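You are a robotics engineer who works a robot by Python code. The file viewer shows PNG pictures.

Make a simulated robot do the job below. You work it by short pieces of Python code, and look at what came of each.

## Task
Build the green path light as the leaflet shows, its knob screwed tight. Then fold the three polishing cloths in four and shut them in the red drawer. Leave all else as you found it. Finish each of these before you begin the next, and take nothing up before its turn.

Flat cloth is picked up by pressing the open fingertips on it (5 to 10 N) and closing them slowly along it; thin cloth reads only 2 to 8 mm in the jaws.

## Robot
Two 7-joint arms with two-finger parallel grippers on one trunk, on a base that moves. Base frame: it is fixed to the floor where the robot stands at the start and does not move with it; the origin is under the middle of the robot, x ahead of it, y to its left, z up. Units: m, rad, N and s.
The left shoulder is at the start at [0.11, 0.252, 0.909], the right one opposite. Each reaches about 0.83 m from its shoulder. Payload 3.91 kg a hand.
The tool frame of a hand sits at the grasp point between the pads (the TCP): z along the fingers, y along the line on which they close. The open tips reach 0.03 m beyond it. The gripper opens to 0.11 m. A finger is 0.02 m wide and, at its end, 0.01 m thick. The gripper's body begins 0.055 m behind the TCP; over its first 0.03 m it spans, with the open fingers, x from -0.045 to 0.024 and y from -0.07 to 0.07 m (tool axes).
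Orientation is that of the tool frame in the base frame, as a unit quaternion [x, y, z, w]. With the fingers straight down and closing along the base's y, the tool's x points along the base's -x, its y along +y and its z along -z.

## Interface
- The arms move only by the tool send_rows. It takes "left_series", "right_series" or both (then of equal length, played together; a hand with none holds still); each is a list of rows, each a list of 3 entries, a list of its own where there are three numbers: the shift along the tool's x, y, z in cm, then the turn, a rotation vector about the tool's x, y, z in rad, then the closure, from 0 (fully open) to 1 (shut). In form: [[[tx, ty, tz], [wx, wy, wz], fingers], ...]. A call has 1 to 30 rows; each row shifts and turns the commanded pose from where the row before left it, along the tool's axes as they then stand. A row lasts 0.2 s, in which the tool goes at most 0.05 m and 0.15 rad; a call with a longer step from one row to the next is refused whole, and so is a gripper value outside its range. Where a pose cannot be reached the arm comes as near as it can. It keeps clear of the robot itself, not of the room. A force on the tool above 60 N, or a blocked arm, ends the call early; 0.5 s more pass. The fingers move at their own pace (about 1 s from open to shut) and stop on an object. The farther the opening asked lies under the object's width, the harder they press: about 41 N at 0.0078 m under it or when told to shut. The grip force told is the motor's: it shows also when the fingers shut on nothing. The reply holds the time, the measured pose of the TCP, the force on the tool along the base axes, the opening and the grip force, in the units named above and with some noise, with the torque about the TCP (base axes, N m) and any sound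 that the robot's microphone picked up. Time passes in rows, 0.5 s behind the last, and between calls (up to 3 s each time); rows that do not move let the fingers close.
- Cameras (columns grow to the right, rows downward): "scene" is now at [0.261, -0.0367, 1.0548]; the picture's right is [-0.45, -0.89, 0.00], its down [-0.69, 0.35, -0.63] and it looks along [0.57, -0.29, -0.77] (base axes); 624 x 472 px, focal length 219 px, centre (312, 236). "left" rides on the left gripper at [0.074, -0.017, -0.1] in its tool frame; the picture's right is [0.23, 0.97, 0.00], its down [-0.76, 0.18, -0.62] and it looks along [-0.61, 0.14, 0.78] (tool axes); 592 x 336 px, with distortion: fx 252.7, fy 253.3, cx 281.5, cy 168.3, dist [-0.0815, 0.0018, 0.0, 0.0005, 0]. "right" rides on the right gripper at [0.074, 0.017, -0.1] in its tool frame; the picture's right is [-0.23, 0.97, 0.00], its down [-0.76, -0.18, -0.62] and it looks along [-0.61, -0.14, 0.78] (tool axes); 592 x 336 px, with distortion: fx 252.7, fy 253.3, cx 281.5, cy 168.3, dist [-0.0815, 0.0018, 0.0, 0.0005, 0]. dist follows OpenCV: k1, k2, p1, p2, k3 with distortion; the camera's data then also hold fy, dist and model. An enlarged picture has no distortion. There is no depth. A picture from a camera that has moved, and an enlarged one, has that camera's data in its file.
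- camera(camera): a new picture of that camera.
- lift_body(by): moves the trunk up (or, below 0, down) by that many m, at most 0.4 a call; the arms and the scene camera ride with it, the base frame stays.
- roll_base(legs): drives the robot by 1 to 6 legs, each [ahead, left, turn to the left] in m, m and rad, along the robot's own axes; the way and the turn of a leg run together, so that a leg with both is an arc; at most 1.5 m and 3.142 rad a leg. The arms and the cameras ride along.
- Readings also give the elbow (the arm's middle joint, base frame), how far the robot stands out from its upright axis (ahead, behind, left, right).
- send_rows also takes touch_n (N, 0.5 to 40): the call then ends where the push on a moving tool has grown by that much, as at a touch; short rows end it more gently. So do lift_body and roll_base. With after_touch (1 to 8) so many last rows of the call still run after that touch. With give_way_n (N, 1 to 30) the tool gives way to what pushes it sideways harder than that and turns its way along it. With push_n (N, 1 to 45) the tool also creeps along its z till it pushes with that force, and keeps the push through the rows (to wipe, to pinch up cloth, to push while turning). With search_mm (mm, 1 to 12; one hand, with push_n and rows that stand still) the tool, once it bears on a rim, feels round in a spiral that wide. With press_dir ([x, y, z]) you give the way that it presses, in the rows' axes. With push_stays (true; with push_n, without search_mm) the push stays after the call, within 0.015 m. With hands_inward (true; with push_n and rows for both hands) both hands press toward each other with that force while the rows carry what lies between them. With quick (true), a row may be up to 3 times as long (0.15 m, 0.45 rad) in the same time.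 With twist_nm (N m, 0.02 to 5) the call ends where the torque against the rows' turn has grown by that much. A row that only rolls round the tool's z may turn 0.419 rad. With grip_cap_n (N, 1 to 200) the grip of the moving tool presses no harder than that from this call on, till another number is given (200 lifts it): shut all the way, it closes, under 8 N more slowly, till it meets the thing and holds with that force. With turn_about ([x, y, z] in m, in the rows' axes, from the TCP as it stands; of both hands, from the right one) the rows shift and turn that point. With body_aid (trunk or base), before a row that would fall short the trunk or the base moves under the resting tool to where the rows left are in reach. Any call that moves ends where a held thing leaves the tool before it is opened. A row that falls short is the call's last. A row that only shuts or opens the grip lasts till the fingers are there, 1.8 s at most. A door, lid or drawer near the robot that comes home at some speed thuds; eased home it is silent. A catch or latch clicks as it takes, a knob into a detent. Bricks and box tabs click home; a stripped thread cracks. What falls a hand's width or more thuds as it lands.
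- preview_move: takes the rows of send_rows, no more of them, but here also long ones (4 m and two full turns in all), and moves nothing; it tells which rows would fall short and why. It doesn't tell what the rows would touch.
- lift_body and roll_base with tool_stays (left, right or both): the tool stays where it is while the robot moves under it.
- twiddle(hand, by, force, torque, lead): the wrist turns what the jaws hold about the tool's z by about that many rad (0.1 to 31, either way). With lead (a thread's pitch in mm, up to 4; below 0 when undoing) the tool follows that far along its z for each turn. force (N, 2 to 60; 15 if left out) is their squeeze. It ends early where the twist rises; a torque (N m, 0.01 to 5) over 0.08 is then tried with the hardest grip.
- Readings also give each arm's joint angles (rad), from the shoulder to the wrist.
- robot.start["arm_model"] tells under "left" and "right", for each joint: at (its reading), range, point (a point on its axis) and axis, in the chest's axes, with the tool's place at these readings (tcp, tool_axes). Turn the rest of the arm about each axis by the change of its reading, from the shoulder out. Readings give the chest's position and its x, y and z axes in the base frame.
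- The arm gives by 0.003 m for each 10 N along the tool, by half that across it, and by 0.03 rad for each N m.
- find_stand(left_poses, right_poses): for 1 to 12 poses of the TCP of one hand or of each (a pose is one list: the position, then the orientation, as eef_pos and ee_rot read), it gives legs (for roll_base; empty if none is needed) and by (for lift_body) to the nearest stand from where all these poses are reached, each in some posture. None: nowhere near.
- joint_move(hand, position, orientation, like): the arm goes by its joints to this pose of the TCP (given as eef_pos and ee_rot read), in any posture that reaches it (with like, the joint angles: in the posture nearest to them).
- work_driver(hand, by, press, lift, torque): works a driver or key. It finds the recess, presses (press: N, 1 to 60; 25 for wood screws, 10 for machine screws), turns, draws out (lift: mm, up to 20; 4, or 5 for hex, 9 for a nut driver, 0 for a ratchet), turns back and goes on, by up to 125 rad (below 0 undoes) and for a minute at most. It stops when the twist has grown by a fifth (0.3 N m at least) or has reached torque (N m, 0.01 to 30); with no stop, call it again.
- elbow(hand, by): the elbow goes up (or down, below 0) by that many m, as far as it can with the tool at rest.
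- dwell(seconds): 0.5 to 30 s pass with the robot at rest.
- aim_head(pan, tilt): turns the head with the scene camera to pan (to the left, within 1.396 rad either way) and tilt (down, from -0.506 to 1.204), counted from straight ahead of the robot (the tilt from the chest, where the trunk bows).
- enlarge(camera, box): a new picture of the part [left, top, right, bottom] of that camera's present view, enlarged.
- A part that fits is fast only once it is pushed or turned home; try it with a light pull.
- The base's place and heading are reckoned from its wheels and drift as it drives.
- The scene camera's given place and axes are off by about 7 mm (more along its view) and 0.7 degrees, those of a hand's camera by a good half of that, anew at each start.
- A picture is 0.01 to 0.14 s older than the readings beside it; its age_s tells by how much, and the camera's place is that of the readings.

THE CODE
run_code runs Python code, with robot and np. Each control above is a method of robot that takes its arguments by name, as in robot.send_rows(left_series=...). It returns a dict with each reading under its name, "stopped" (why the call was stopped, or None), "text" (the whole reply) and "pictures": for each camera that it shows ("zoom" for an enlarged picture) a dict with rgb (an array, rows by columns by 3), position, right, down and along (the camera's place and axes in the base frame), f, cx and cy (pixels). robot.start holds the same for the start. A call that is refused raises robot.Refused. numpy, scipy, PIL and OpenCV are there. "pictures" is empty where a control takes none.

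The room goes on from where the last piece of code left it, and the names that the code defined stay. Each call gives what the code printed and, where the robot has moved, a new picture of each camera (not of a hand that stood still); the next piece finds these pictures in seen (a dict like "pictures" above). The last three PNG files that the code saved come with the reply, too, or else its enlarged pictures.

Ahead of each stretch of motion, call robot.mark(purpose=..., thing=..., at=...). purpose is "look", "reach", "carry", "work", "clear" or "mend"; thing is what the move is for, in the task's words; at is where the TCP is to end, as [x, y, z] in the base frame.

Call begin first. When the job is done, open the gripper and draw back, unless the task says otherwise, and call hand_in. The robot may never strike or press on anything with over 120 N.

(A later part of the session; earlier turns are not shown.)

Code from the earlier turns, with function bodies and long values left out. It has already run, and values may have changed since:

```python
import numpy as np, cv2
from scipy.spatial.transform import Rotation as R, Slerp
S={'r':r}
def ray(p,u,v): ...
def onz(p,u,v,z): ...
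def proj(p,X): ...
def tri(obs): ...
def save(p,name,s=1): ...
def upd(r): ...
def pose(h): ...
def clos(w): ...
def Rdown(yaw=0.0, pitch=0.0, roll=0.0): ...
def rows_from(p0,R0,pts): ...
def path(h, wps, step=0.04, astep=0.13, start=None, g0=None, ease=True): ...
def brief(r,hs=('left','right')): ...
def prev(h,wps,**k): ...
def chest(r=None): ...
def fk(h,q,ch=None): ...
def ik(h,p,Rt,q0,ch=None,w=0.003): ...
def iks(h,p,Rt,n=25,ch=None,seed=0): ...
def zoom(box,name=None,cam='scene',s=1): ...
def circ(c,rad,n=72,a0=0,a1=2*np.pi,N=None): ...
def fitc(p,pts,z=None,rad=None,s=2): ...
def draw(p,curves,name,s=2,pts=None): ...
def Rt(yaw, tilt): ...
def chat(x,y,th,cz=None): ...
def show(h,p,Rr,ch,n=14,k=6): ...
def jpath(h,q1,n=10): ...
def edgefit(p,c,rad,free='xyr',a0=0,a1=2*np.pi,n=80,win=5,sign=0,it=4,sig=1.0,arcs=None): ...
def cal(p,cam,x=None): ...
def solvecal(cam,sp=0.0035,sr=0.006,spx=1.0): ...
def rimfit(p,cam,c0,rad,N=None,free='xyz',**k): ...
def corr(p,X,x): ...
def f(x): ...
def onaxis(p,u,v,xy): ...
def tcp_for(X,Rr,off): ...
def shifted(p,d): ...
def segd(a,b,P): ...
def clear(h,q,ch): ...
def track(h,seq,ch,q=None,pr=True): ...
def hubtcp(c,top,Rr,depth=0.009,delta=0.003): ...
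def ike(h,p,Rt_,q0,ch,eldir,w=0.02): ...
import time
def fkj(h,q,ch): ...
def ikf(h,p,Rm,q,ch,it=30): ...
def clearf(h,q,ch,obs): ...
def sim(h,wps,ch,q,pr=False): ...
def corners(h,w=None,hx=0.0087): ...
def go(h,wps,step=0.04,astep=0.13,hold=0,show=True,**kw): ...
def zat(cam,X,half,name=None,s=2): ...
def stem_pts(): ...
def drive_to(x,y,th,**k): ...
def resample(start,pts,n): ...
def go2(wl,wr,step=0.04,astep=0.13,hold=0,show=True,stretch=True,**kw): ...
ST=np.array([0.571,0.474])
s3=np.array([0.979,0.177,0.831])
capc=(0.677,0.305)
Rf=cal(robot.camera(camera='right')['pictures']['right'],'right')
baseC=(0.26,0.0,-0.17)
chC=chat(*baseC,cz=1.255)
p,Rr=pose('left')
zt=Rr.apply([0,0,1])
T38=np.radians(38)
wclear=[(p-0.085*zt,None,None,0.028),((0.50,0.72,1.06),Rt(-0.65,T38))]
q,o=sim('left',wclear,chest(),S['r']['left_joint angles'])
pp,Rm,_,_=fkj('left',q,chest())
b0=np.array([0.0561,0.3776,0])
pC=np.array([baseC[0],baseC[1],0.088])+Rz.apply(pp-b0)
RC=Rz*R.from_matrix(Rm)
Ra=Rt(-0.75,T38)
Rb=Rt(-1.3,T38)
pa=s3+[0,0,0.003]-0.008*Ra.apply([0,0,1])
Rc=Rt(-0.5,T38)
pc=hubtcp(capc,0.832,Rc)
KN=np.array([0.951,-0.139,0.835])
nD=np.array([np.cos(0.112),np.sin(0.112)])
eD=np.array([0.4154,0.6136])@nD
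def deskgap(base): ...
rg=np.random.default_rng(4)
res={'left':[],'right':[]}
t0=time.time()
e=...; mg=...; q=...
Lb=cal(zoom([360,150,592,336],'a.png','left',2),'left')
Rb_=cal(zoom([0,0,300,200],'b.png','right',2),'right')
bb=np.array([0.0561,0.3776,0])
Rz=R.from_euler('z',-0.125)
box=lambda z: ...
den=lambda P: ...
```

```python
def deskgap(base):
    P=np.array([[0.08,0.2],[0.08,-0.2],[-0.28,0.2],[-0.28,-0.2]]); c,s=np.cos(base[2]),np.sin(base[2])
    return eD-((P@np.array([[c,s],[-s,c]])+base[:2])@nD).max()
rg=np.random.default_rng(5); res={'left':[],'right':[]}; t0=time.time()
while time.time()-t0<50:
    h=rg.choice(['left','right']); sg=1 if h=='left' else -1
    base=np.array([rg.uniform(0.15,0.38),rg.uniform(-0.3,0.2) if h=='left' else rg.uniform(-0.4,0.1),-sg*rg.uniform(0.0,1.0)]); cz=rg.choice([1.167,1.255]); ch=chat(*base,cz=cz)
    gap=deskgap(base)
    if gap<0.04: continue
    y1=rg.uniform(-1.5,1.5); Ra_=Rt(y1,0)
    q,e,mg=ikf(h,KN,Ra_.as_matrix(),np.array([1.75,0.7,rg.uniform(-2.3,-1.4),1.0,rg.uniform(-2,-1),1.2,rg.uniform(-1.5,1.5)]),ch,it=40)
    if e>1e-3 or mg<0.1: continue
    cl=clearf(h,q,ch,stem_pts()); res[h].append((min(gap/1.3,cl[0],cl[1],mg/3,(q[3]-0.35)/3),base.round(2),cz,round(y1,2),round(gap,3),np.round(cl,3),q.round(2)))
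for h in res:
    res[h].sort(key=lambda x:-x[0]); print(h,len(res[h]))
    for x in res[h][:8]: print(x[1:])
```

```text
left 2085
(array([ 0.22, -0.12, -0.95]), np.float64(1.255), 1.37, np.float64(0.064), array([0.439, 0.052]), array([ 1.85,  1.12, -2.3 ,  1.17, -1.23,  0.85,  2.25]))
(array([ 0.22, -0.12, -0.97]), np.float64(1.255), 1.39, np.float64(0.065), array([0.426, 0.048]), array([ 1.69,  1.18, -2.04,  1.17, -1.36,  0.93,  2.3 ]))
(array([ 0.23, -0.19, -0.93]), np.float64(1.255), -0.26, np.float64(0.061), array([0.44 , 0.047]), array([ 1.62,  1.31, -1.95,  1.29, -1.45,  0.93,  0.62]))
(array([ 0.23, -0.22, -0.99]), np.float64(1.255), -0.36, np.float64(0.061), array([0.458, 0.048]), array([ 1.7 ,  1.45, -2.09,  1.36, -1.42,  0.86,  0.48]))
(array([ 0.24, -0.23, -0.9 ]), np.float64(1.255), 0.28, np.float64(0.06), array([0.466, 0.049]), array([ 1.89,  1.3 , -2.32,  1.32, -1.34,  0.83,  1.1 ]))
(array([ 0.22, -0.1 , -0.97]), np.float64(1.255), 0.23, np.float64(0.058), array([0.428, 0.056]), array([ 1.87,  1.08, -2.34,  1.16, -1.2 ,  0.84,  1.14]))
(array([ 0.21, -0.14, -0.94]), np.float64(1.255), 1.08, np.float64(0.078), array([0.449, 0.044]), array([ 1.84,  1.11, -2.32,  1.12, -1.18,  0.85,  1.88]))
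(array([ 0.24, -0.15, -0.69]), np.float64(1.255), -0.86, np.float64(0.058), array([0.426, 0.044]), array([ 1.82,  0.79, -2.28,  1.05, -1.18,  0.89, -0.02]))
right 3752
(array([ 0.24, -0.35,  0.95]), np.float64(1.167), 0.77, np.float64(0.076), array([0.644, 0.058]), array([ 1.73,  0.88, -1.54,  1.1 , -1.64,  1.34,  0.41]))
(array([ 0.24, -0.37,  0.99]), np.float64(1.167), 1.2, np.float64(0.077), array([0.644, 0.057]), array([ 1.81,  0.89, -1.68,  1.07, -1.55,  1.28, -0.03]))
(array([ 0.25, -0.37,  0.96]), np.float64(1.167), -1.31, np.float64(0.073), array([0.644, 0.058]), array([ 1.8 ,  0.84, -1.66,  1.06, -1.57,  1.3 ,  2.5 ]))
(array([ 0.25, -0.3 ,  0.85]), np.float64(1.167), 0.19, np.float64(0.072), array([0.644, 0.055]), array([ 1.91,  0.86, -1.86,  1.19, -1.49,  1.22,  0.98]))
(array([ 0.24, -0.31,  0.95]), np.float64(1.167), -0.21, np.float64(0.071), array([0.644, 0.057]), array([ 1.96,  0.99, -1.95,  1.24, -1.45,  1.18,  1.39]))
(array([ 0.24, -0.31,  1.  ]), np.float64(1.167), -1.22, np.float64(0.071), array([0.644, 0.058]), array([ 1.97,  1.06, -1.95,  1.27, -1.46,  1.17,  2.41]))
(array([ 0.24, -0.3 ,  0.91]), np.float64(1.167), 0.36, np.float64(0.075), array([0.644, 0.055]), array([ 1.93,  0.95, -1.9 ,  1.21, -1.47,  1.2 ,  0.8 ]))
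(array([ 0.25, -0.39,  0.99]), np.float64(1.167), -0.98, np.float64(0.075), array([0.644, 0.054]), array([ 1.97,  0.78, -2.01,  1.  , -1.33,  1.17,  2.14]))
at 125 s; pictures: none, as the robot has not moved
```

```python
robot.mark(purpose="clear", thing="middle green shade", at=[0.50,0.72,1.06])
go('left',[(None,None,clos(0.075))],show=False)
r=go('left',wclear,step=0.045)
if not r['bad']:
    A28=zat('scene',[*ST,0.92],55,'a.png')
    robot.mark(purpose="reach", thing="third white sleeve", at=pa.tolist())
    r=upd(robot.lift_body(by=0.085)); brief(r); print(r['chest position'],r['chest axes'],r['trunk travel left (down, up)'])
```

```text
left p [0.4994 0.7203 1.0594] z [ 0.492 -0.379 -0.784] y [-0.607 -0.795  0.004] F [-0.2, 0.5, -0.1] T [-0.06, -0.03, -0.04] w 0.075 gf 0.1 el [0.1498, 0.9549, 1.1509]
  >> left joints allow a turn about the tool's z of: [2.967, -2.967]
left p [0.501  0.7203 1.1446] z [ 0.489 -0.373 -0.789] y [-0.607 -0.795 -0.   ] F [-0.5, -0.3, 2.2] T [0.11, 0.04, 0.02] w 0.075 gf 0.1 el [0.1478, 0.9569, 1.273]
right p [ 0.3009 -0.1203  1.0477] z [ 0.    -0.006 -1.   ] y [ 0.68  -0.734  0.005] F [-0.3, 0.1, 1.6] T [-0.03, -0.06, 0.01] w 0.0798 gf 0.2 el [0.0061, -0.205, 1.2751]
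[0.0486, 0.3797, 1.2572] [[0.9803, -0.1245, -0.1533], [0.126, 0.992, 0.0], [0.1521, -0.0193, 0.9882]] [-0.505, 0.01]
at 130 s; pictures: scene, right, left, a.png
```

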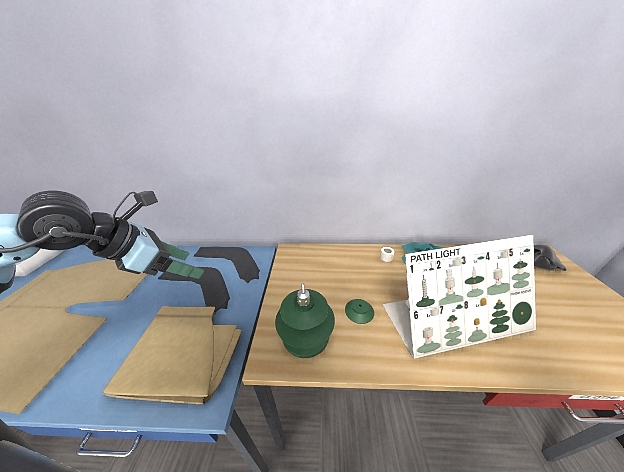

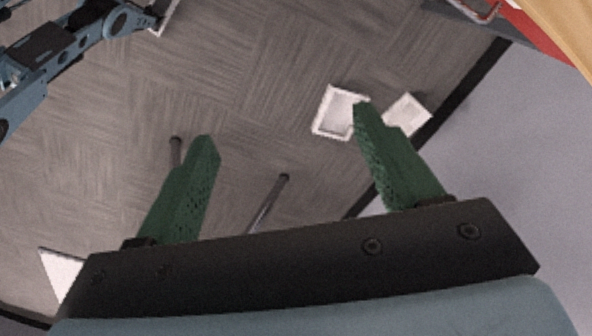

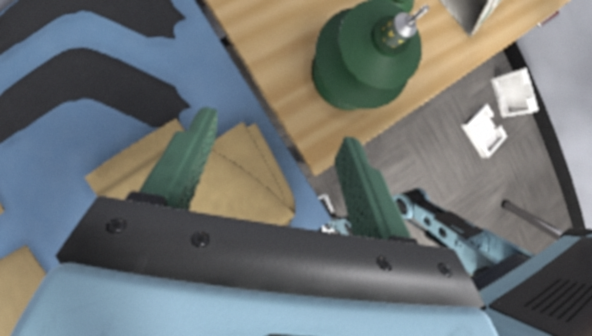

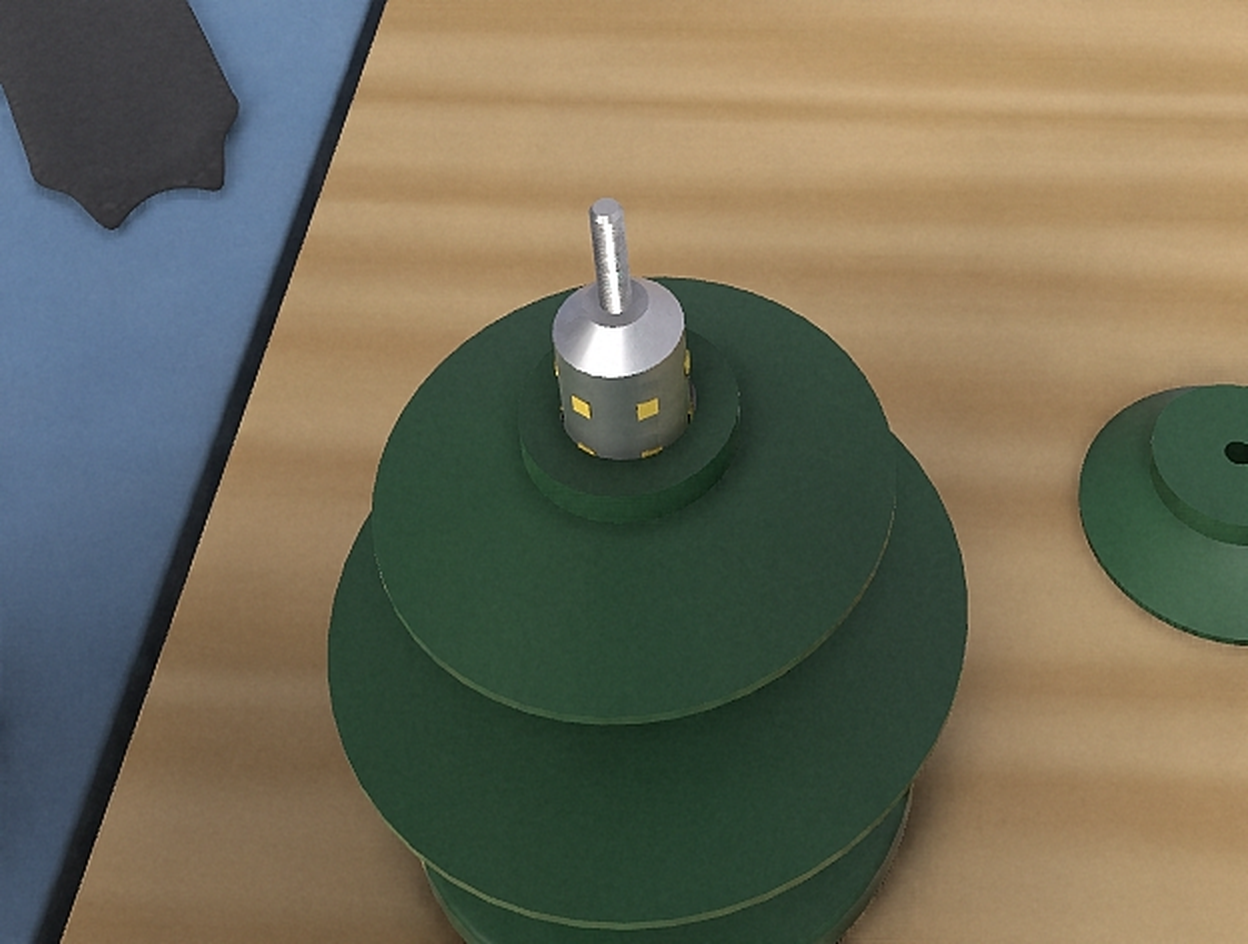

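```python
TZ=[0.9217,1.1670,1.2572]; TX=[0.0945,0.0407,-0.009]; TP=[0.711,0.432,0.154]
def chat(x,y,th,cz=None):
    if cz is None: cz=S['r']['chest position'][2]
    Rz=R.from_euler('z',th); return np.array([x,y,0])+Rz.apply([np.interp(cz,TZ,TX),0,cz]),(Rz*R.from_euler('y',np.interp(cz,TZ,TP))).as_matrix()
def basepose():
    c,C=chest(); th0=np.arctan2(-C[0,1],C[1,1]); b=c[:2]-np.interp(c[2],TZ,TX)*np.array([np.cos(th0),np.sin(th0)]); return np.array([*b,th0])
def drive_to(x,y,th,**k):
    b=basepose(); dth=(th-b[2]+np.pi)%(2*np.pi)-np.pi
    d=R.from_euler('z',-b[2]).apply([x-b[0],y-b[1],0])[:2]
    if abs(dth)>1e-3:
        V=np.array([[np.sin(dth),-(1-np.cos(dth))],[1-np.cos(dth),np.sin(dth)]])/dth; d=np.linalg.solve(V,d)
    r=upd(robot.roll_base(legs=[[float(d[0]),float(d[1]),float(dth)]],**k)); brief(r); print('base',r['robot x, y, heading'],basepose(),r['stands out']); return r
print(basepose(),S['r']['robot x, y, heading'])
qn=np.array(S['r']['left_joint angles'])
for baseC in [(0.28,0.05,-0.25),(0.27,0.1,-0.35),(0.3,0.1,-0.25),(0.25,0.12,-0.5)]:
    chC=chat(*baseC); print(baseC,deskgap(np.array(baseC)),fkj('left',qn,chC)[0].round(2),fkj('right',np.array(S['r']['right_joint angles']),chC)[0].round(2))
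    print(sim('left',[((0.85,0.29,1.04),Ra),(pa+[-0.03,0.03,0.07],Ra),(pa,Ra)],chC,qn))
```

```text
[ 0.0575  0.3786 -0.1263] [0.0561, 0.3777, -0.125]
(0.28, 0.05, -0.25) 0.051898675196216104 [0.76 0.33 1.14] [ 0.46 -0.47  1.05]
(array([ 1.0545,  0.5746, -1.0835,  0.9298, -1.8506,  0.6705, -0.3417]), (np.float64(0.0001632947965281371), np.float64(0.41221457327154054), np.float64(0.01720727420776821), np.float64(0.0717323007558964)))
(0.27, 0.1, -0.35) 0.041131128302952236 [0.78 0.34 1.14] [ 0.4  -0.44  1.05]
(array([ 1.0393,  0.6276, -1.1045,  1.0003, -1.9494,  0.6452, -0.1492]), (np.float64(0.00013735313773467715), np.float64(0.3876520962762582), np.float64(0.02200096137859468), np.float64(0.09242887544769668)))
(0.3, 0.1, -0.25) 0.02643568451685474 [0.78 0.38 1.14] [ 0.48 -0.42  1.05]
(array([ 1.0474,  0.5387, -1.123 ,  1.0343, -2.0236,  0.6737, -0.1132]), (np.float64(0.00011867252761314177), np.float64(0.359783603926934), np.float64(0.015339966078598912), np.float64(0.09605848690048666)))
(0.25, 0.12, -0.5) 0.039150215476394135 [0.79 0.28 1.14] [ 0.29 -0.43  1.05]
(array([ 0.9985,  0.7979, -1.1277,  1.0883, -1.95  ,  0.5905, -0.015 ]), (np.float64(0.00012400121185480363), np.float64(0.373326052479797), np.float64(0.042544572455634186), np.float64(0.09606748173603724)))
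at 130 s; pictures: none, as the robot has not moved
```

```python
print(qn); out=[]
for bx in (0.21,0.24,0.27):
  for by in (-0.04,0.02,0.08,0.14):
    for th in (-0.3,-0.45,-0.6,-0.75):
        b=np.array([bx,by,th]); g=deskgap(b)
        if g<0.05: continue
        q,o=sim('left',[((0.85,0.29,1.04),Ra),(pa+[-0.03,0.03,0.07],Ra),(pa,Ra)],chat(*b),qn)
        if o[0]<1e-3: out.append((min(o[2],o[3]),b,round(g,3),np.round(o,3),fkj('left',qn,chat(*b))[0].round(2),round(q[3],2)))
out.sort(key=lambda x:-x[0])
for o in out[:8]: print(o[1:])
```

```text
[ 1.14   1.655 -0.881  2.175 -1.482  0.969  0.016]
(array([ 0.21,  0.14, -0.75]), np.float64(0.053), array([0.   , 0.342, 0.083, 0.082]), array([0.77, 0.16, 1.14]), np.float64(1.16))
(array([ 0.21,  0.08, -0.75]), np.float64(0.06), array([0.   , 0.338, 0.101, 0.073]), array([0.77, 0.1 , 1.14]), np.float64(1.18))
(array([ 0.21,  0.02, -0.75]), np.float64(0.067), array([0.   , 0.335, 0.13 , 0.069]), array([0.77, 0.04, 1.14]), np.float64(1.16))
(array([ 0.24, -0.04, -0.6 ]), np.float64(0.056), array([0.   , 0.353, 0.122, 0.065]), array([0.79, 0.06, 1.14]), np.float64(1.13))
(array([ 0.21,  0.02, -0.6 ]), np.float64(0.079), array([0.   , 0.376, 0.083, 0.064]), array([0.76, 0.12, 1.14]), np.float64(0.99))
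(array([ 0.21, -0.04, -0.75]), np.float64(0.073), array([0.   , 0.333, 0.155, 0.062]), array([ 0.77, -0.02,  1.14]), np.float64(1.09))
(array([ 0.21,  0.08, -0.6 ]), np.float64(0.073), array([0.   , 0.382, 0.059, 0.082]), array([0.76, 0.18, 1.14]), np.float64(1.0))
(array([ 0.24,  0.02, -0.45]), np.float64(0.066), array([0.   , 0.398, 0.052, 0.066]), array([0.77, 0.2 , 1.14]), np.float64(0.98))
at 130 s; pictures: none, as the robot has not moved
```

```python
r=drive_to(0.21,0.10,-0.66)
w=[((0.86,0.26,1.07),Ra),(pa+[-0.035,0.035,0.075],Ra,clos(0.075))]
q,o=sim('left',w+[(pa,Ra)],chest(),S['r']['left_joint angles']); print(o)
if not r['stopped'] and o[0]<1e-3 and min(o[2:])>0.04:
    r=go('left',w,step=0.04,hold=1)
    B29=zat('left',[0.979,0.177,0.83],100,'a.png')
```

```text
left p [0.7631 0.1722 1.1444] z [ 0.229 -0.57  -0.789] y [-0.928 -0.373  0.   ] F [-0.3, 0.2, 0.1] T [-0.01, -0.02, 0.0] w 0.075 gf 0.1 el [0.5809, 0.556, 1.2721]
right p [ 0.1629 -0.4486  1.0477] z [-0.002 -0.004 -1.   ] y [ 0.211 -0.978  0.004] F [-0.7, 0.1, 0.1] T [-0.02, -0.09, 0.0] w 0.0798 gf 0.0 el [-0.1331, -0.371, 1.2749]
base [0.2075, 0.1002, -0.664] [ 0.2093  0.1034 -0.6616] [0.44, 0.28, 0.65, 0.65]
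(np.float64(0.00017678400663449306), np.float64(0.3673064133418533), np.float64(0.06258075283574736), np.float64(0.09190862995115504))
left p [0.9398 0.2155 0.9146] z [ 0.45  -0.424 -0.786] y [-0.684 -0.73   0.002] F [0.1, 0.3, -0.1] T [-0.04, 0.01, -0.04] w 0.075 gf 0.0 el [0.638, 0.4849, 1.1749]
  >> left joints allow a turn about the tool's z of: [3.142, -2.967]
at 135 s; pictures: scene, right, left, a.png
```

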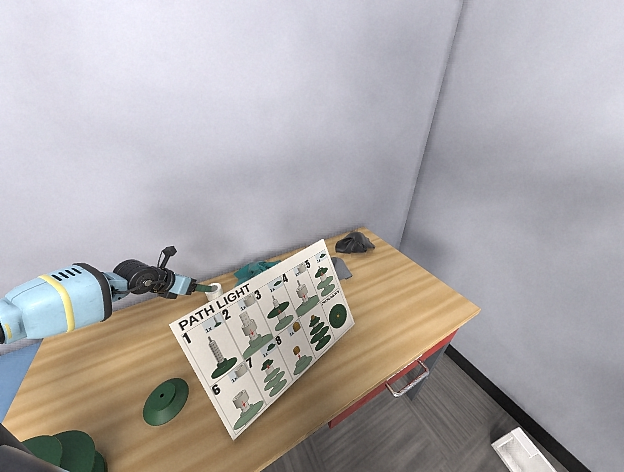

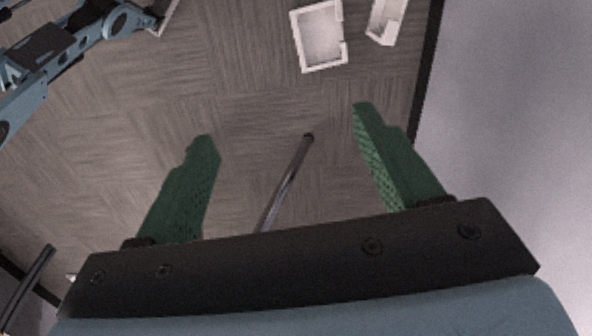

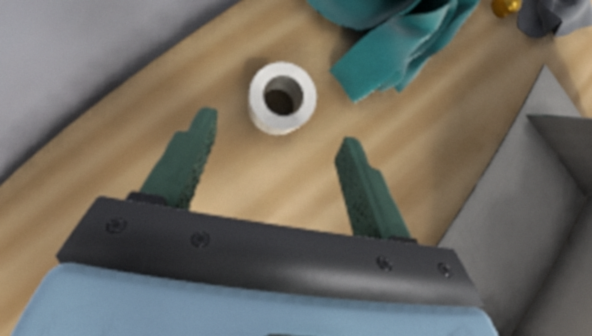

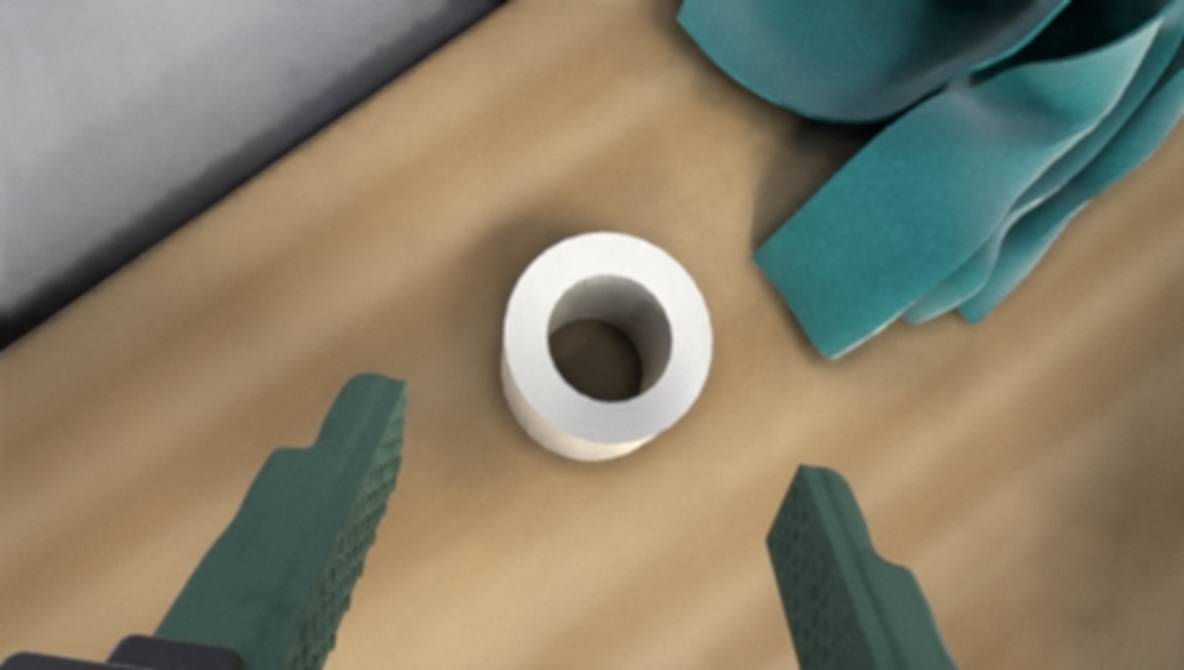

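```python
c=fitc(B29,[(504,335),(535,260),(607,231),(682,262),(713,340),(685,413),(610,444),(535,412)],rad=0.0275)[0]; a=edgefit(B29,c,0.0275,free='xyz',win=3); print(a,onz(B29,755/2,258/2,0.82))
ZK29=cal(zoom([440,0,592,86],None,'left'),'left'); L29=cal(seen['left'],'left')
G=np.array([a[0][0],a[0][1],0.831]); zt=Ra.apply([0,0,1]); tcp=G-0.013*zt
r=go('left',[(tcp-0.04*zt+[0,0,0.005],Ra,clos(0.069),0.025),(tcp,Ra,None,0.014)],hold=1)
if not r['bad']:
    r=go('left',[(None,None,1.0)],grip_cap_n=18,hold=1)
    B30=zat('left',G,80,'a.png'); a=edgefit(B30,a[0],0.0275,free='xyz',win=14); a=edgefit(B30,a[0],0.0275,free='xyz',win=4); p,Rr=pose('left'); SLT=Rr.inv().apply(a[0]-p); print(a,SLT)
```

```text
(array([0.9805, 0.1733, 0.8393]), 0.0275, 0.045403325954011434) [0.981  0.1181 0.82  ]
left p [0.9754 0.1792 0.8411] z [ 0.451 -0.415 -0.79 ] y [-0.679 -0.735 -0.002] F [-0.3, 0.3, 0.0] T [-0.04, -0.03, -0.02] w 0.069 gf 0.1 el [0.6559, 0.4149, 1.1179]
  >> left joints allow a turn about the tool's z of: [2.967, -3.142]
left p [0.9755 0.1793 0.8414] z [ 0.452 -0.416 -0.789] y [-0.68  -0.733 -0.004] F [0.0, 0.3, -0.1] T [-0.05, -0.03, -0.02] w 0.0546 gf 15.4 el [0.6559, 0.4149, 1.1179]
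  >> left joints allow a turn about the tool's z of: [2.967, -3.142]
(array([0.9812, 0.1739, 0.8364]), 0.0275, 0.23906090181462122) [0.0031 0.0001 0.0088]
at 138 s; pictures: scene, left, a.png
```

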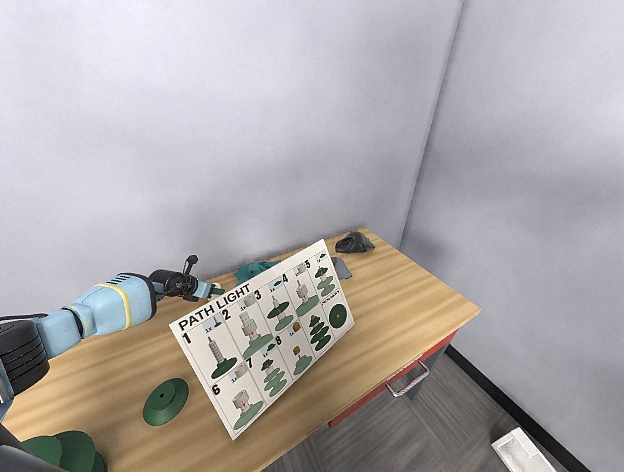

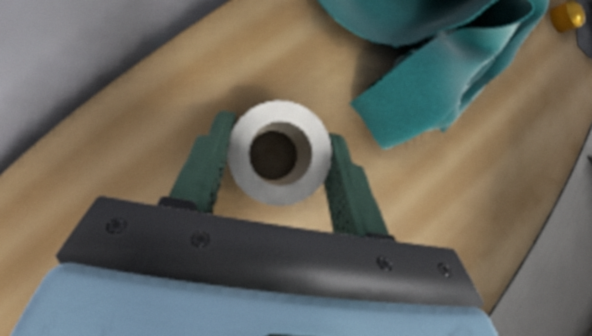

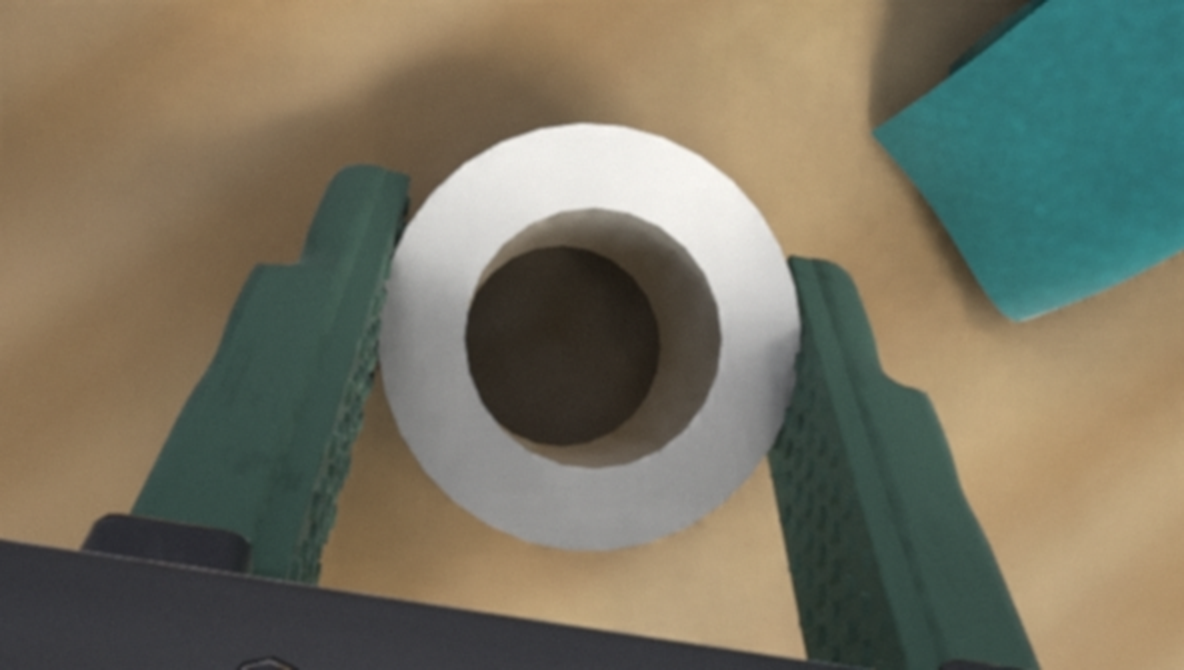

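```python
qn=np.array(S['r']['left_joint angles']); wup=[(tcp+[-0.008,0.008,0.04],Ra,None,0.02),((0.91,0.25,0.99),Ra),((0.80,0.30,1.13),Rt(-0.7,T38))]
qu,o=sim('left',wup,chest(),qn); print(o,qu.round(2))
rg=np.random.default_rng(6); res=[]; t0=time.time()
while time.time()-t0<50:
    base=np.array([rg.uniform(0.05,0.25),rg.uniform(-0.05,0.25),rg.uniform(-0.6,0.2)]); ch=chat(*base)
    y2=rg.uniform(-1.2,0.4); y3=rg.uniform(-0.6,0.4); Rb_,Rc_=Rt(y2,T38),Rt(y3,T38); pc=hubtcp(capc,0.832,Rc_)
    q,o=sim('left',[((*ST,1.09),Rb_),((*ST,0.995),Rb_),((ST[0]-0.03,ST[1],1.08),Rb_),((0.63,0.33,1.03),Rc_),(pc,Rc_)],ch,qu)
    if o[0]>1e-3: continue
    q2,o2=sim('left',[((0.63,0.33,1.06),Rc_),((*ST,1.09),Rt(y2,0)),((*ST,1.03),Rt(y2,0))],ch,q)
    res.append((min(o[1]/4,o[2],o[3]),base.round(2),round(y2,2),round(y3,2),np.round(o,3),np.round(o2,3),q2.round(2)))
res.sort(key=lambda x:-x[0]); print(len(res))
for x in res[:10]: print(x[1:])
```

```text
(np.float64(7.75852704959678e-05), np.float64(0.3218783871449351), np.float64(0.06355857136470904), np.float64(0.09825870872675554)) [ 1.06  2.02 -1.01  2.19 -1.56  0.71  0.29]
1144
(array([ 0.12, -0.04,  0.05]), -0.78, -0.28, array([0.   , 0.409, 0.053, 0.053]), array([0.   , 0.229, 0.053, 0.056]), array([ 1.37,  1.13, -1.14,  1.42, -1.74,  1.64, -0.58]))
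(array([ 0.07, -0.  ,  0.03]), -0.23, -0.29, array([0.   , 0.403, 0.052, 0.054]), array([0.   , 0.153, 0.052, 0.057]), array([ 1.32,  0.96, -0.99,  1.31, -1.86,  1.73, -0.  ]))
(array([0.1 , 0.03, 0.19]), -0.45, -0.26, array([0.   , 0.361, 0.055, 0.052]), array([0.   , 0.158, 0.055, 0.054]), array([ 1.4 ,  0.75, -1.09,  1.3 , -1.88,  1.74, -0.18]))
(array([0.08, 0.01, 0.17]), -0.48, -0.3, array([0.   , 0.378, 0.052, 0.055]), array([0.   , 0.18 , 0.052, 0.058]), array([ 1.43,  0.73, -1.1 ,  1.17, -1.88,  1.72, -0.28]))
(array([0.07, 0.  , 0.09]), -0.57, -0.26, array([0.   , 0.409, 0.056, 0.051]), array([0.   , 0.189, 0.056, 0.054]), array([ 1.41,  0.88, -1.1 ,  1.24, -1.84,  1.7 , -0.36]))
(array([0.06, 0.05, 0.12]), -0.92, -0.25, array([0.   , 0.382, 0.055, 0.051]), array([0.   , 0.21 , 0.055, 0.053]), array([ 1.47,  0.75, -1.19,  1.22, -1.82,  1.69, -0.61]))
(array([ 0.14, -0.04,  0.19]), -0.17, -0.24, array([0.   , 0.377, 0.059, 0.05 ]), array([0.   , 0.152, 0.059, 0.053]), array([ 1.34,  0.9 , -1.02,  1.33, -1.86,  1.74, -0.02]))
(array([ 0.16, -0.04,  0.07]), 0.33, -0.24, array([0.   , 0.345, 0.056, 0.05 ]), array([0.   , 0.15 , 0.056, 0.053]), array([ 1.15,  1.17, -0.87,  1.56, -1.79,  1.71,  0.56]))
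(array([0.12, 0.06, 0.17]), -1.04, -0.24, array([0.   , 0.358, 0.05 , 0.05 ]), array([0.   , 0.204, 0.05 , 0.053]), array([ 1.43,  0.86, -1.21,  1.51, -1.77,  1.69, -0.6 ]))
(array([ 0.07,  0.01, -0.07]), 0.16, -0.29, array([0.   , 0.378, 0.05 , 0.054]), array([0.   , 0.142, 0.05 , 0.057]), array([ 1.18,  1.12, -0.87,  1.44, -1.83,  1.73,  0.45]))
at 138 s; pictures: none, as the robot has not moved
```

```python
Rb=Rt(-0.28,T38)
robot.mark(purpose="carry", thing="third white sleeve", at=tcp_for([*ST,0.997],Rb,SLT).tolist())
r=go('left',wup,step=0.04)
if not r['bad']:
    r=drive_to(0.11,0.02,0.05)
    r=upd(robot.aim_head(pan=0.6,tilt=0.72))
    A31=zat('scene',[0.6,0.42,0.92],60,'b.png'); B31=zat('left',[*ST,1.0],60,'a.png')
```

```text
left p [0.8007 0.3    1.1298] z [ 0.468 -0.398 -0.789] y [-0.647 -0.762  0.   ] F [0.3, 0.0, -1.0] T [-0.02, 0.02, -0.02] w 0.0546 gf 15.7 el [0.4992, 0.593, 1.336]
  >> left joints allow a turn about the tool's z of: [3.316, -2.618]
left p [0.4333 0.5542 1.1294] z [ 0.615  0.007 -0.789] y [ 0.011 -1.    -0.001] F [0.0, 0.2, -0.7] T [-0.01, 0.0, -0.03] w 0.0546 gf 15.9 el [0.0139, 0.581, 1.336]
right p [ 0.4344 -0.4284  1.048 ] z [ 0.002 -0.004 -1.   ] y [ 0.796 -0.606  0.004] F [-0.3, 0.2, 0.1] T [-0.02, -0.05, 0.01] w 0.0798 gf 0.0 el [0.1589, -0.563, 1.2751]
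base [0.1096, 0.0182, 0.048] [0.1114 0.0209 0.0453] [0.39, 0.28, 0.63, 0.65]
at 145 s; pictures: scene, right, left, b.png, a.png
```

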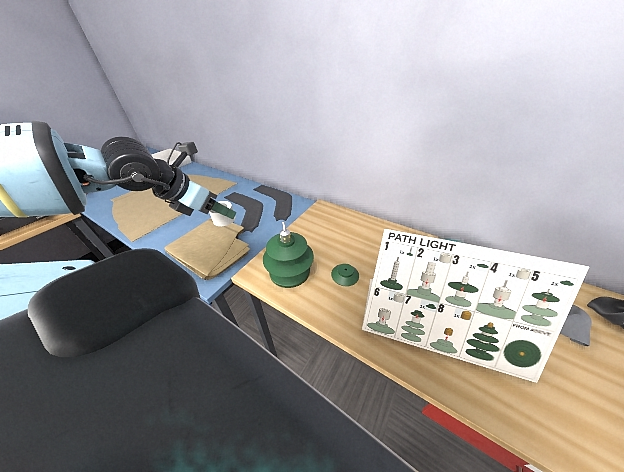

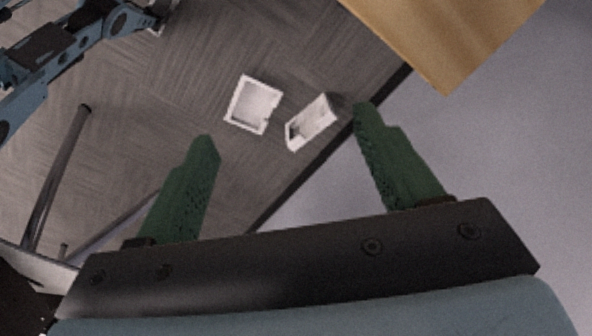

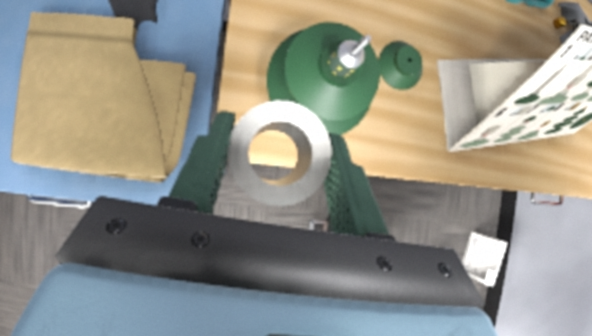

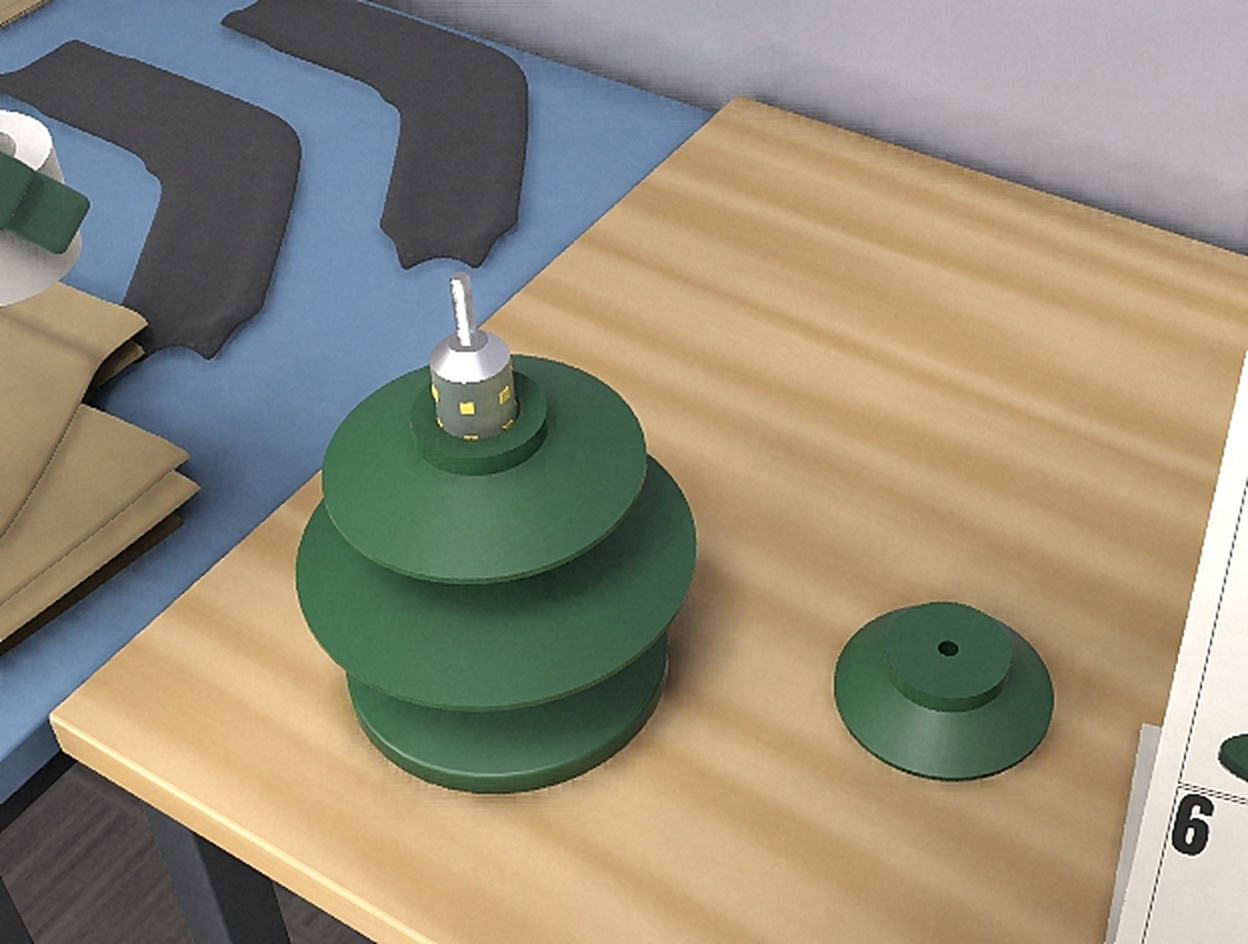

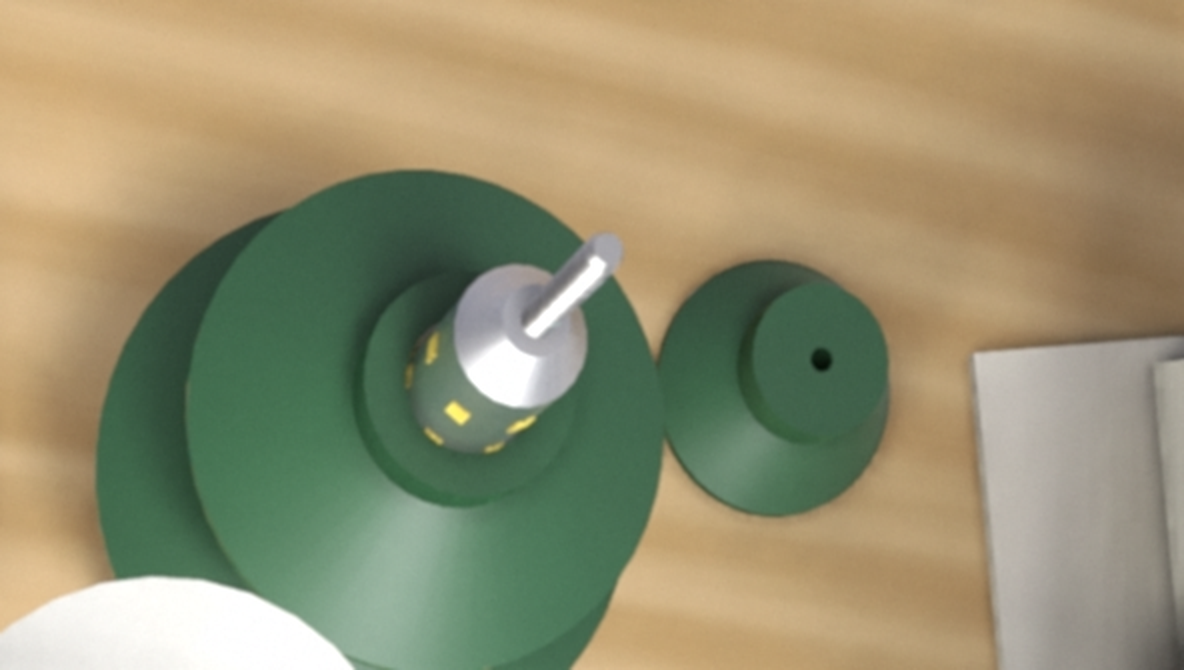

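```python
print(onz(B31,606/2-.25,247/2-.25,1.0255),fitc(B31,[(454,330),(475,280),(520,264),(585,325),(575,385),(525,408),(472,382)],0.988),onz(A31,459/2-.25,276/2-.25,1.0245))
print('cap',onz(B31,821/2-.25,359/2-.25,0.83),fitc(B31,[(657,375),(690,295),(770,260),(889,400),(855,480),(775,517),(700,475)],0.801),onz(A31,948/2-.25,648/2-.25,0.83))
ST=onz(B31,606/2-.25,247/2-.25,1.0255)[:2]
w=[(tcp_for([*ST,1.08],Rb,SLT),Rb,None,0.03),(tcp_for([*ST,1.04],Rb,SLT),Rb,None,0.014)]
r=go('left',w,hold=2)
B32=zat('left',[*ST,1.03],55,'a.png')
```

```text
[0.5766 0.4784 1.0255] (array([0.5754, 0.4788, 0.988 ]), np.float64(0.016002028387784032), np.float64(0.0002394022264041322)) [0.5662 0.4687 1.0245]
cap [0.6818 0.3088 0.83  ] (array([0.6831, 0.3077, 0.801 ]), np.float64(0.04962345285246231), np.float64(0.0008457270871457736)) [0.6721 0.2995 0.83  ]
left p [0.5693 0.481  1.0444] z [ 0.593 -0.171 -0.787] y [-0.277 -0.961  0.001] F [-0.1, 0.0, -0.7] T [0.0, 0.0, -0.01] w 0.0546 gf 16.4 el [0.1612, 0.6009, 1.2138]
  >> left joints allow a turn about the tool's z of: [3.142, -2.793]
at 147 s; pictures: scene, left, a.png
```

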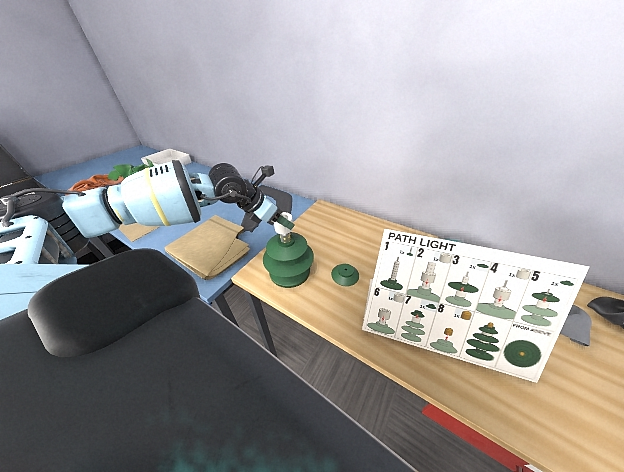

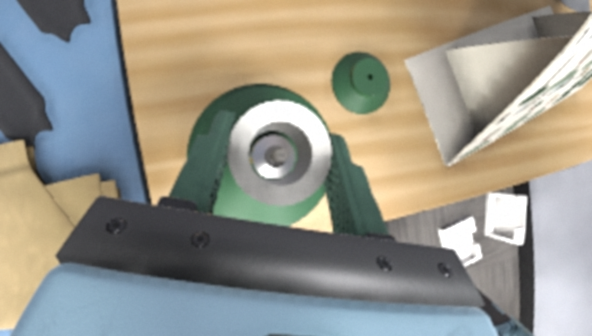

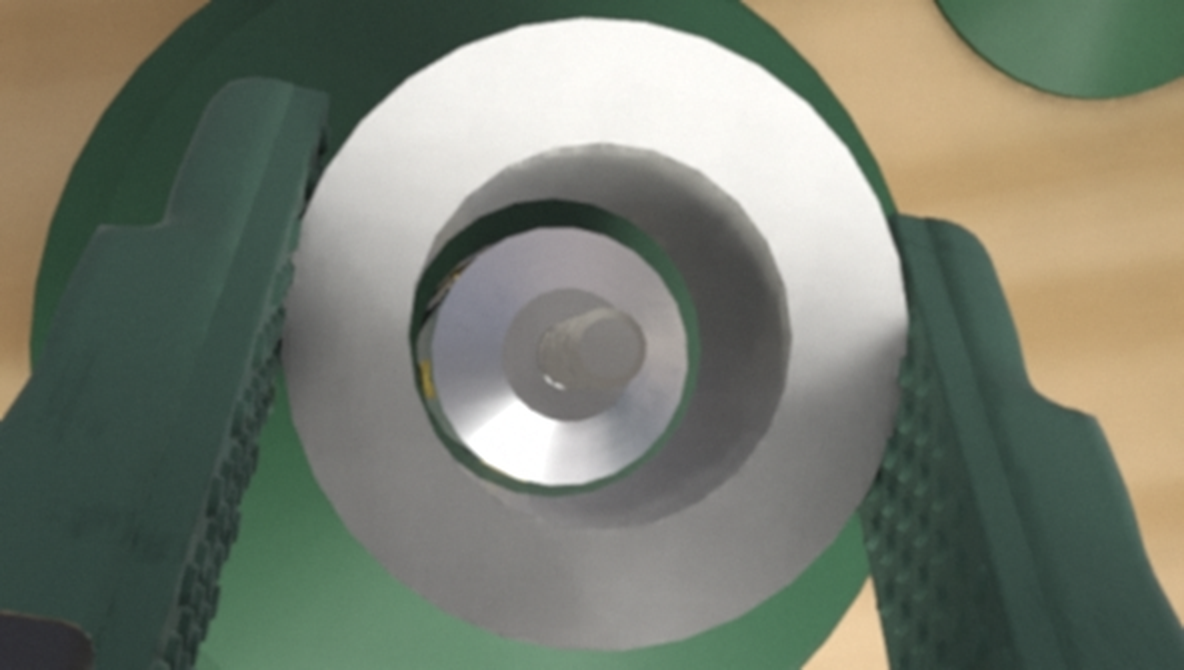

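```python
p,Rr=pose('left')
bot=fitc(B32,[(409,340),(450,238),(550,199),(655,243),(700,348),(660,450),(555,495),(455,452)],rad=0.01675)[0]
sh=fitc(B32,[(432,350),(470,262),(555,226),(650,265),(688,355),(650,447),(560,486),(470,448)],rad=0.0156)[0]
tip=onz(B32,608/2-.25,346/2-.25,1.0255); print('top',p+Rr.apply(SLT),'bot',bot,'sh',sh,'tip',tip)
ST=(sh[:2]+tip[:2])/2; d=ST-(0.7*bot[:2]+0.3*(p+Rr.apply(SLT))[:2]); print(d); t0_=p+[d[0],d[1],0]
r=go('left',[(t0_-[0,0,0.003],Rb,None,0.005),(t0_-[0,0,0.034],Rb,None,0.005),(t0_-[0,0,0.052],Rb,None,0.002)],touch_n=3.5)
p,Rr=pose('left'); print('top',p+Rr.apply(SLT))
B33=zat('left',[*ST,1.0],55,'a.png')
```

```text
top [0.5768 0.4787 1.0394] bot [0.5769 0.4785 0.9988] sh [0.576  0.4768 0.9885] tip [0.5759 0.4765 1.0255]
[-0.0009 -0.0019]
STOPPED: stopped in row 16 (left hand): the force on the tool changed by as much as was asked; the commanded pose now lies on the row's line, as far along as the tool got
left p [0.5686 0.4789 0.9994] z [ 0.592 -0.172 -0.787] y [-0.279 -0.96   0.   ] F [0.2, -0.1, -0.7] T [0.01, 0.02, -0.01] w 0.0546 gf 15.8 el [0.1649, 0.599, 1.201]
  >> left joints allow a turn about the tool's z of: [3.142, -2.793]
  >> stopped in row 16 (left hand): the force on the tool changed by as much as was asked; the commanded pose now lies on the row's line, as far along as the tool got
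top [0.5761 0.4766 0.9944]
at 151 s; pictures: scene, left, a.png
```

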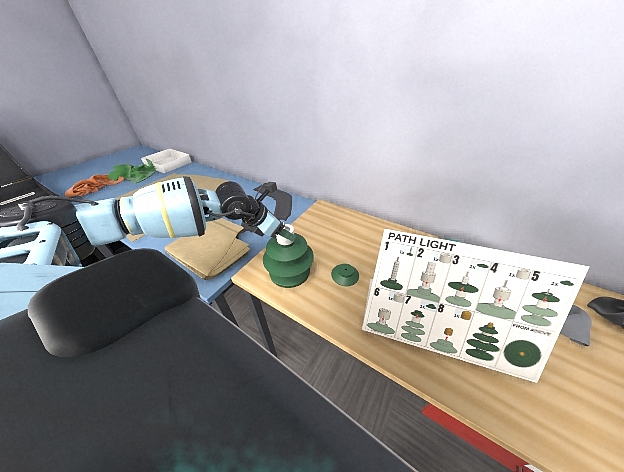

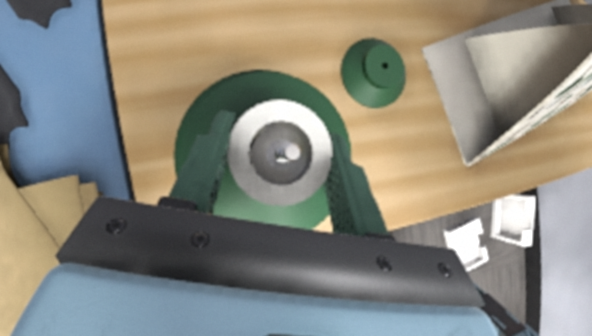

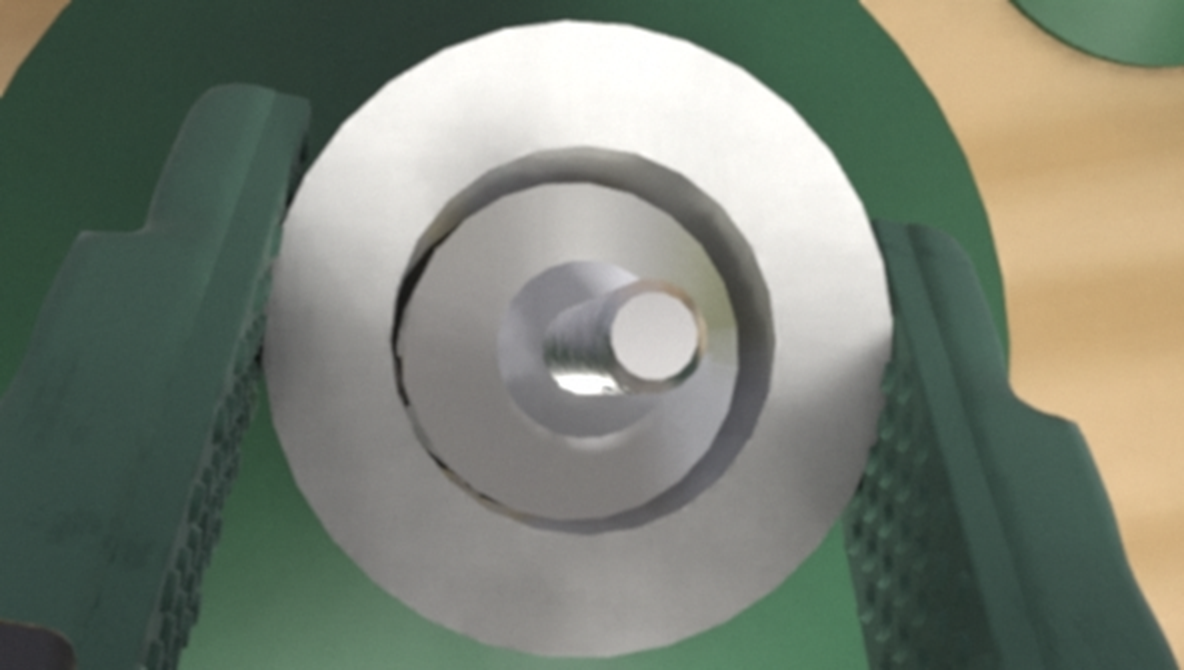

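```python
sh=fitc(B33,[(399,345),(445,235),(570,182),(690,232),(738,350),(690,472),(570,521),(450,470)],rad=0.0156)[0]
tip=tri([(B33,654/2-.25,336/2-.25),(B31,606/2-.25,247/2-.25)]); print(sh,tip,onz(B33,654/2-.25,336/2-.25,1.024),fitc(B33,[(499,348),(520,290),(585,260),(590,437),(525,412),(640,420)],z=0.9955))
STUD=onz(B33,654/2-.25,336/2-.25,1.024)
p,Rr=pose('left'); zt=Rr.apply([0,0,1]); capc=(0.682,0.308); pc=hubtcp(capc,0.83,Rb)
w=[(p-0.06*zt+[0,0,0.012],None,None,0.025),((0.60,0.36,1.05),Rb),(pc+[-0.02,0.005,0.07],Rb,clos(0.072))]
q,o=sim('left',w+[(pc,Rb)],chest(),S['r']['left_joint angles']); print(o)
if o[0]<1e-3 and o[3]>0.035:
    robot.mark(purpose="clear", thing="third white sleeve", at=(p-0.06*zt).tolist())
    go('left',[(None,None,clos(0.075))],show=False)
    robot.mark(purpose="reach", thing="green cap", at=pc.tolist())
    r=go('left',w,step=0.035,hold=1)
    B34=zat('left',[*capc,0.83],90,'a.png')
```

```text
[0.5757 0.477  0.9877] (array([0.5757, 0.4778, 1.0267]), [0.001, 0.001]) [0.5754 0.4763 1.024 ] (array([0.5756, 0.4767, 0.9955]), np.float64(0.007681634196473207), np.float64(2.6650263864403547e-05))
(np.float64(8.83111272775839e-05), np.float64(0.46959767904860694), np.float64(0.04875486314070686), np.float64(0.056106707200220714))
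left p [0.6544 0.3155 0.9205] z [ 0.589 -0.171 -0.79 ] y [-0.277 -0.961  0.001] F [-0.2, -0.1, 0.1] T [0.0, -0.02, 0.0] w 0.0717 gf 0.0 el [0.2822, 0.512, 1.0899]
  >> left joints allow a turn about the tool's z of: [4.538, -3.316]
at 155 s; pictures: scene, left, a.png
```

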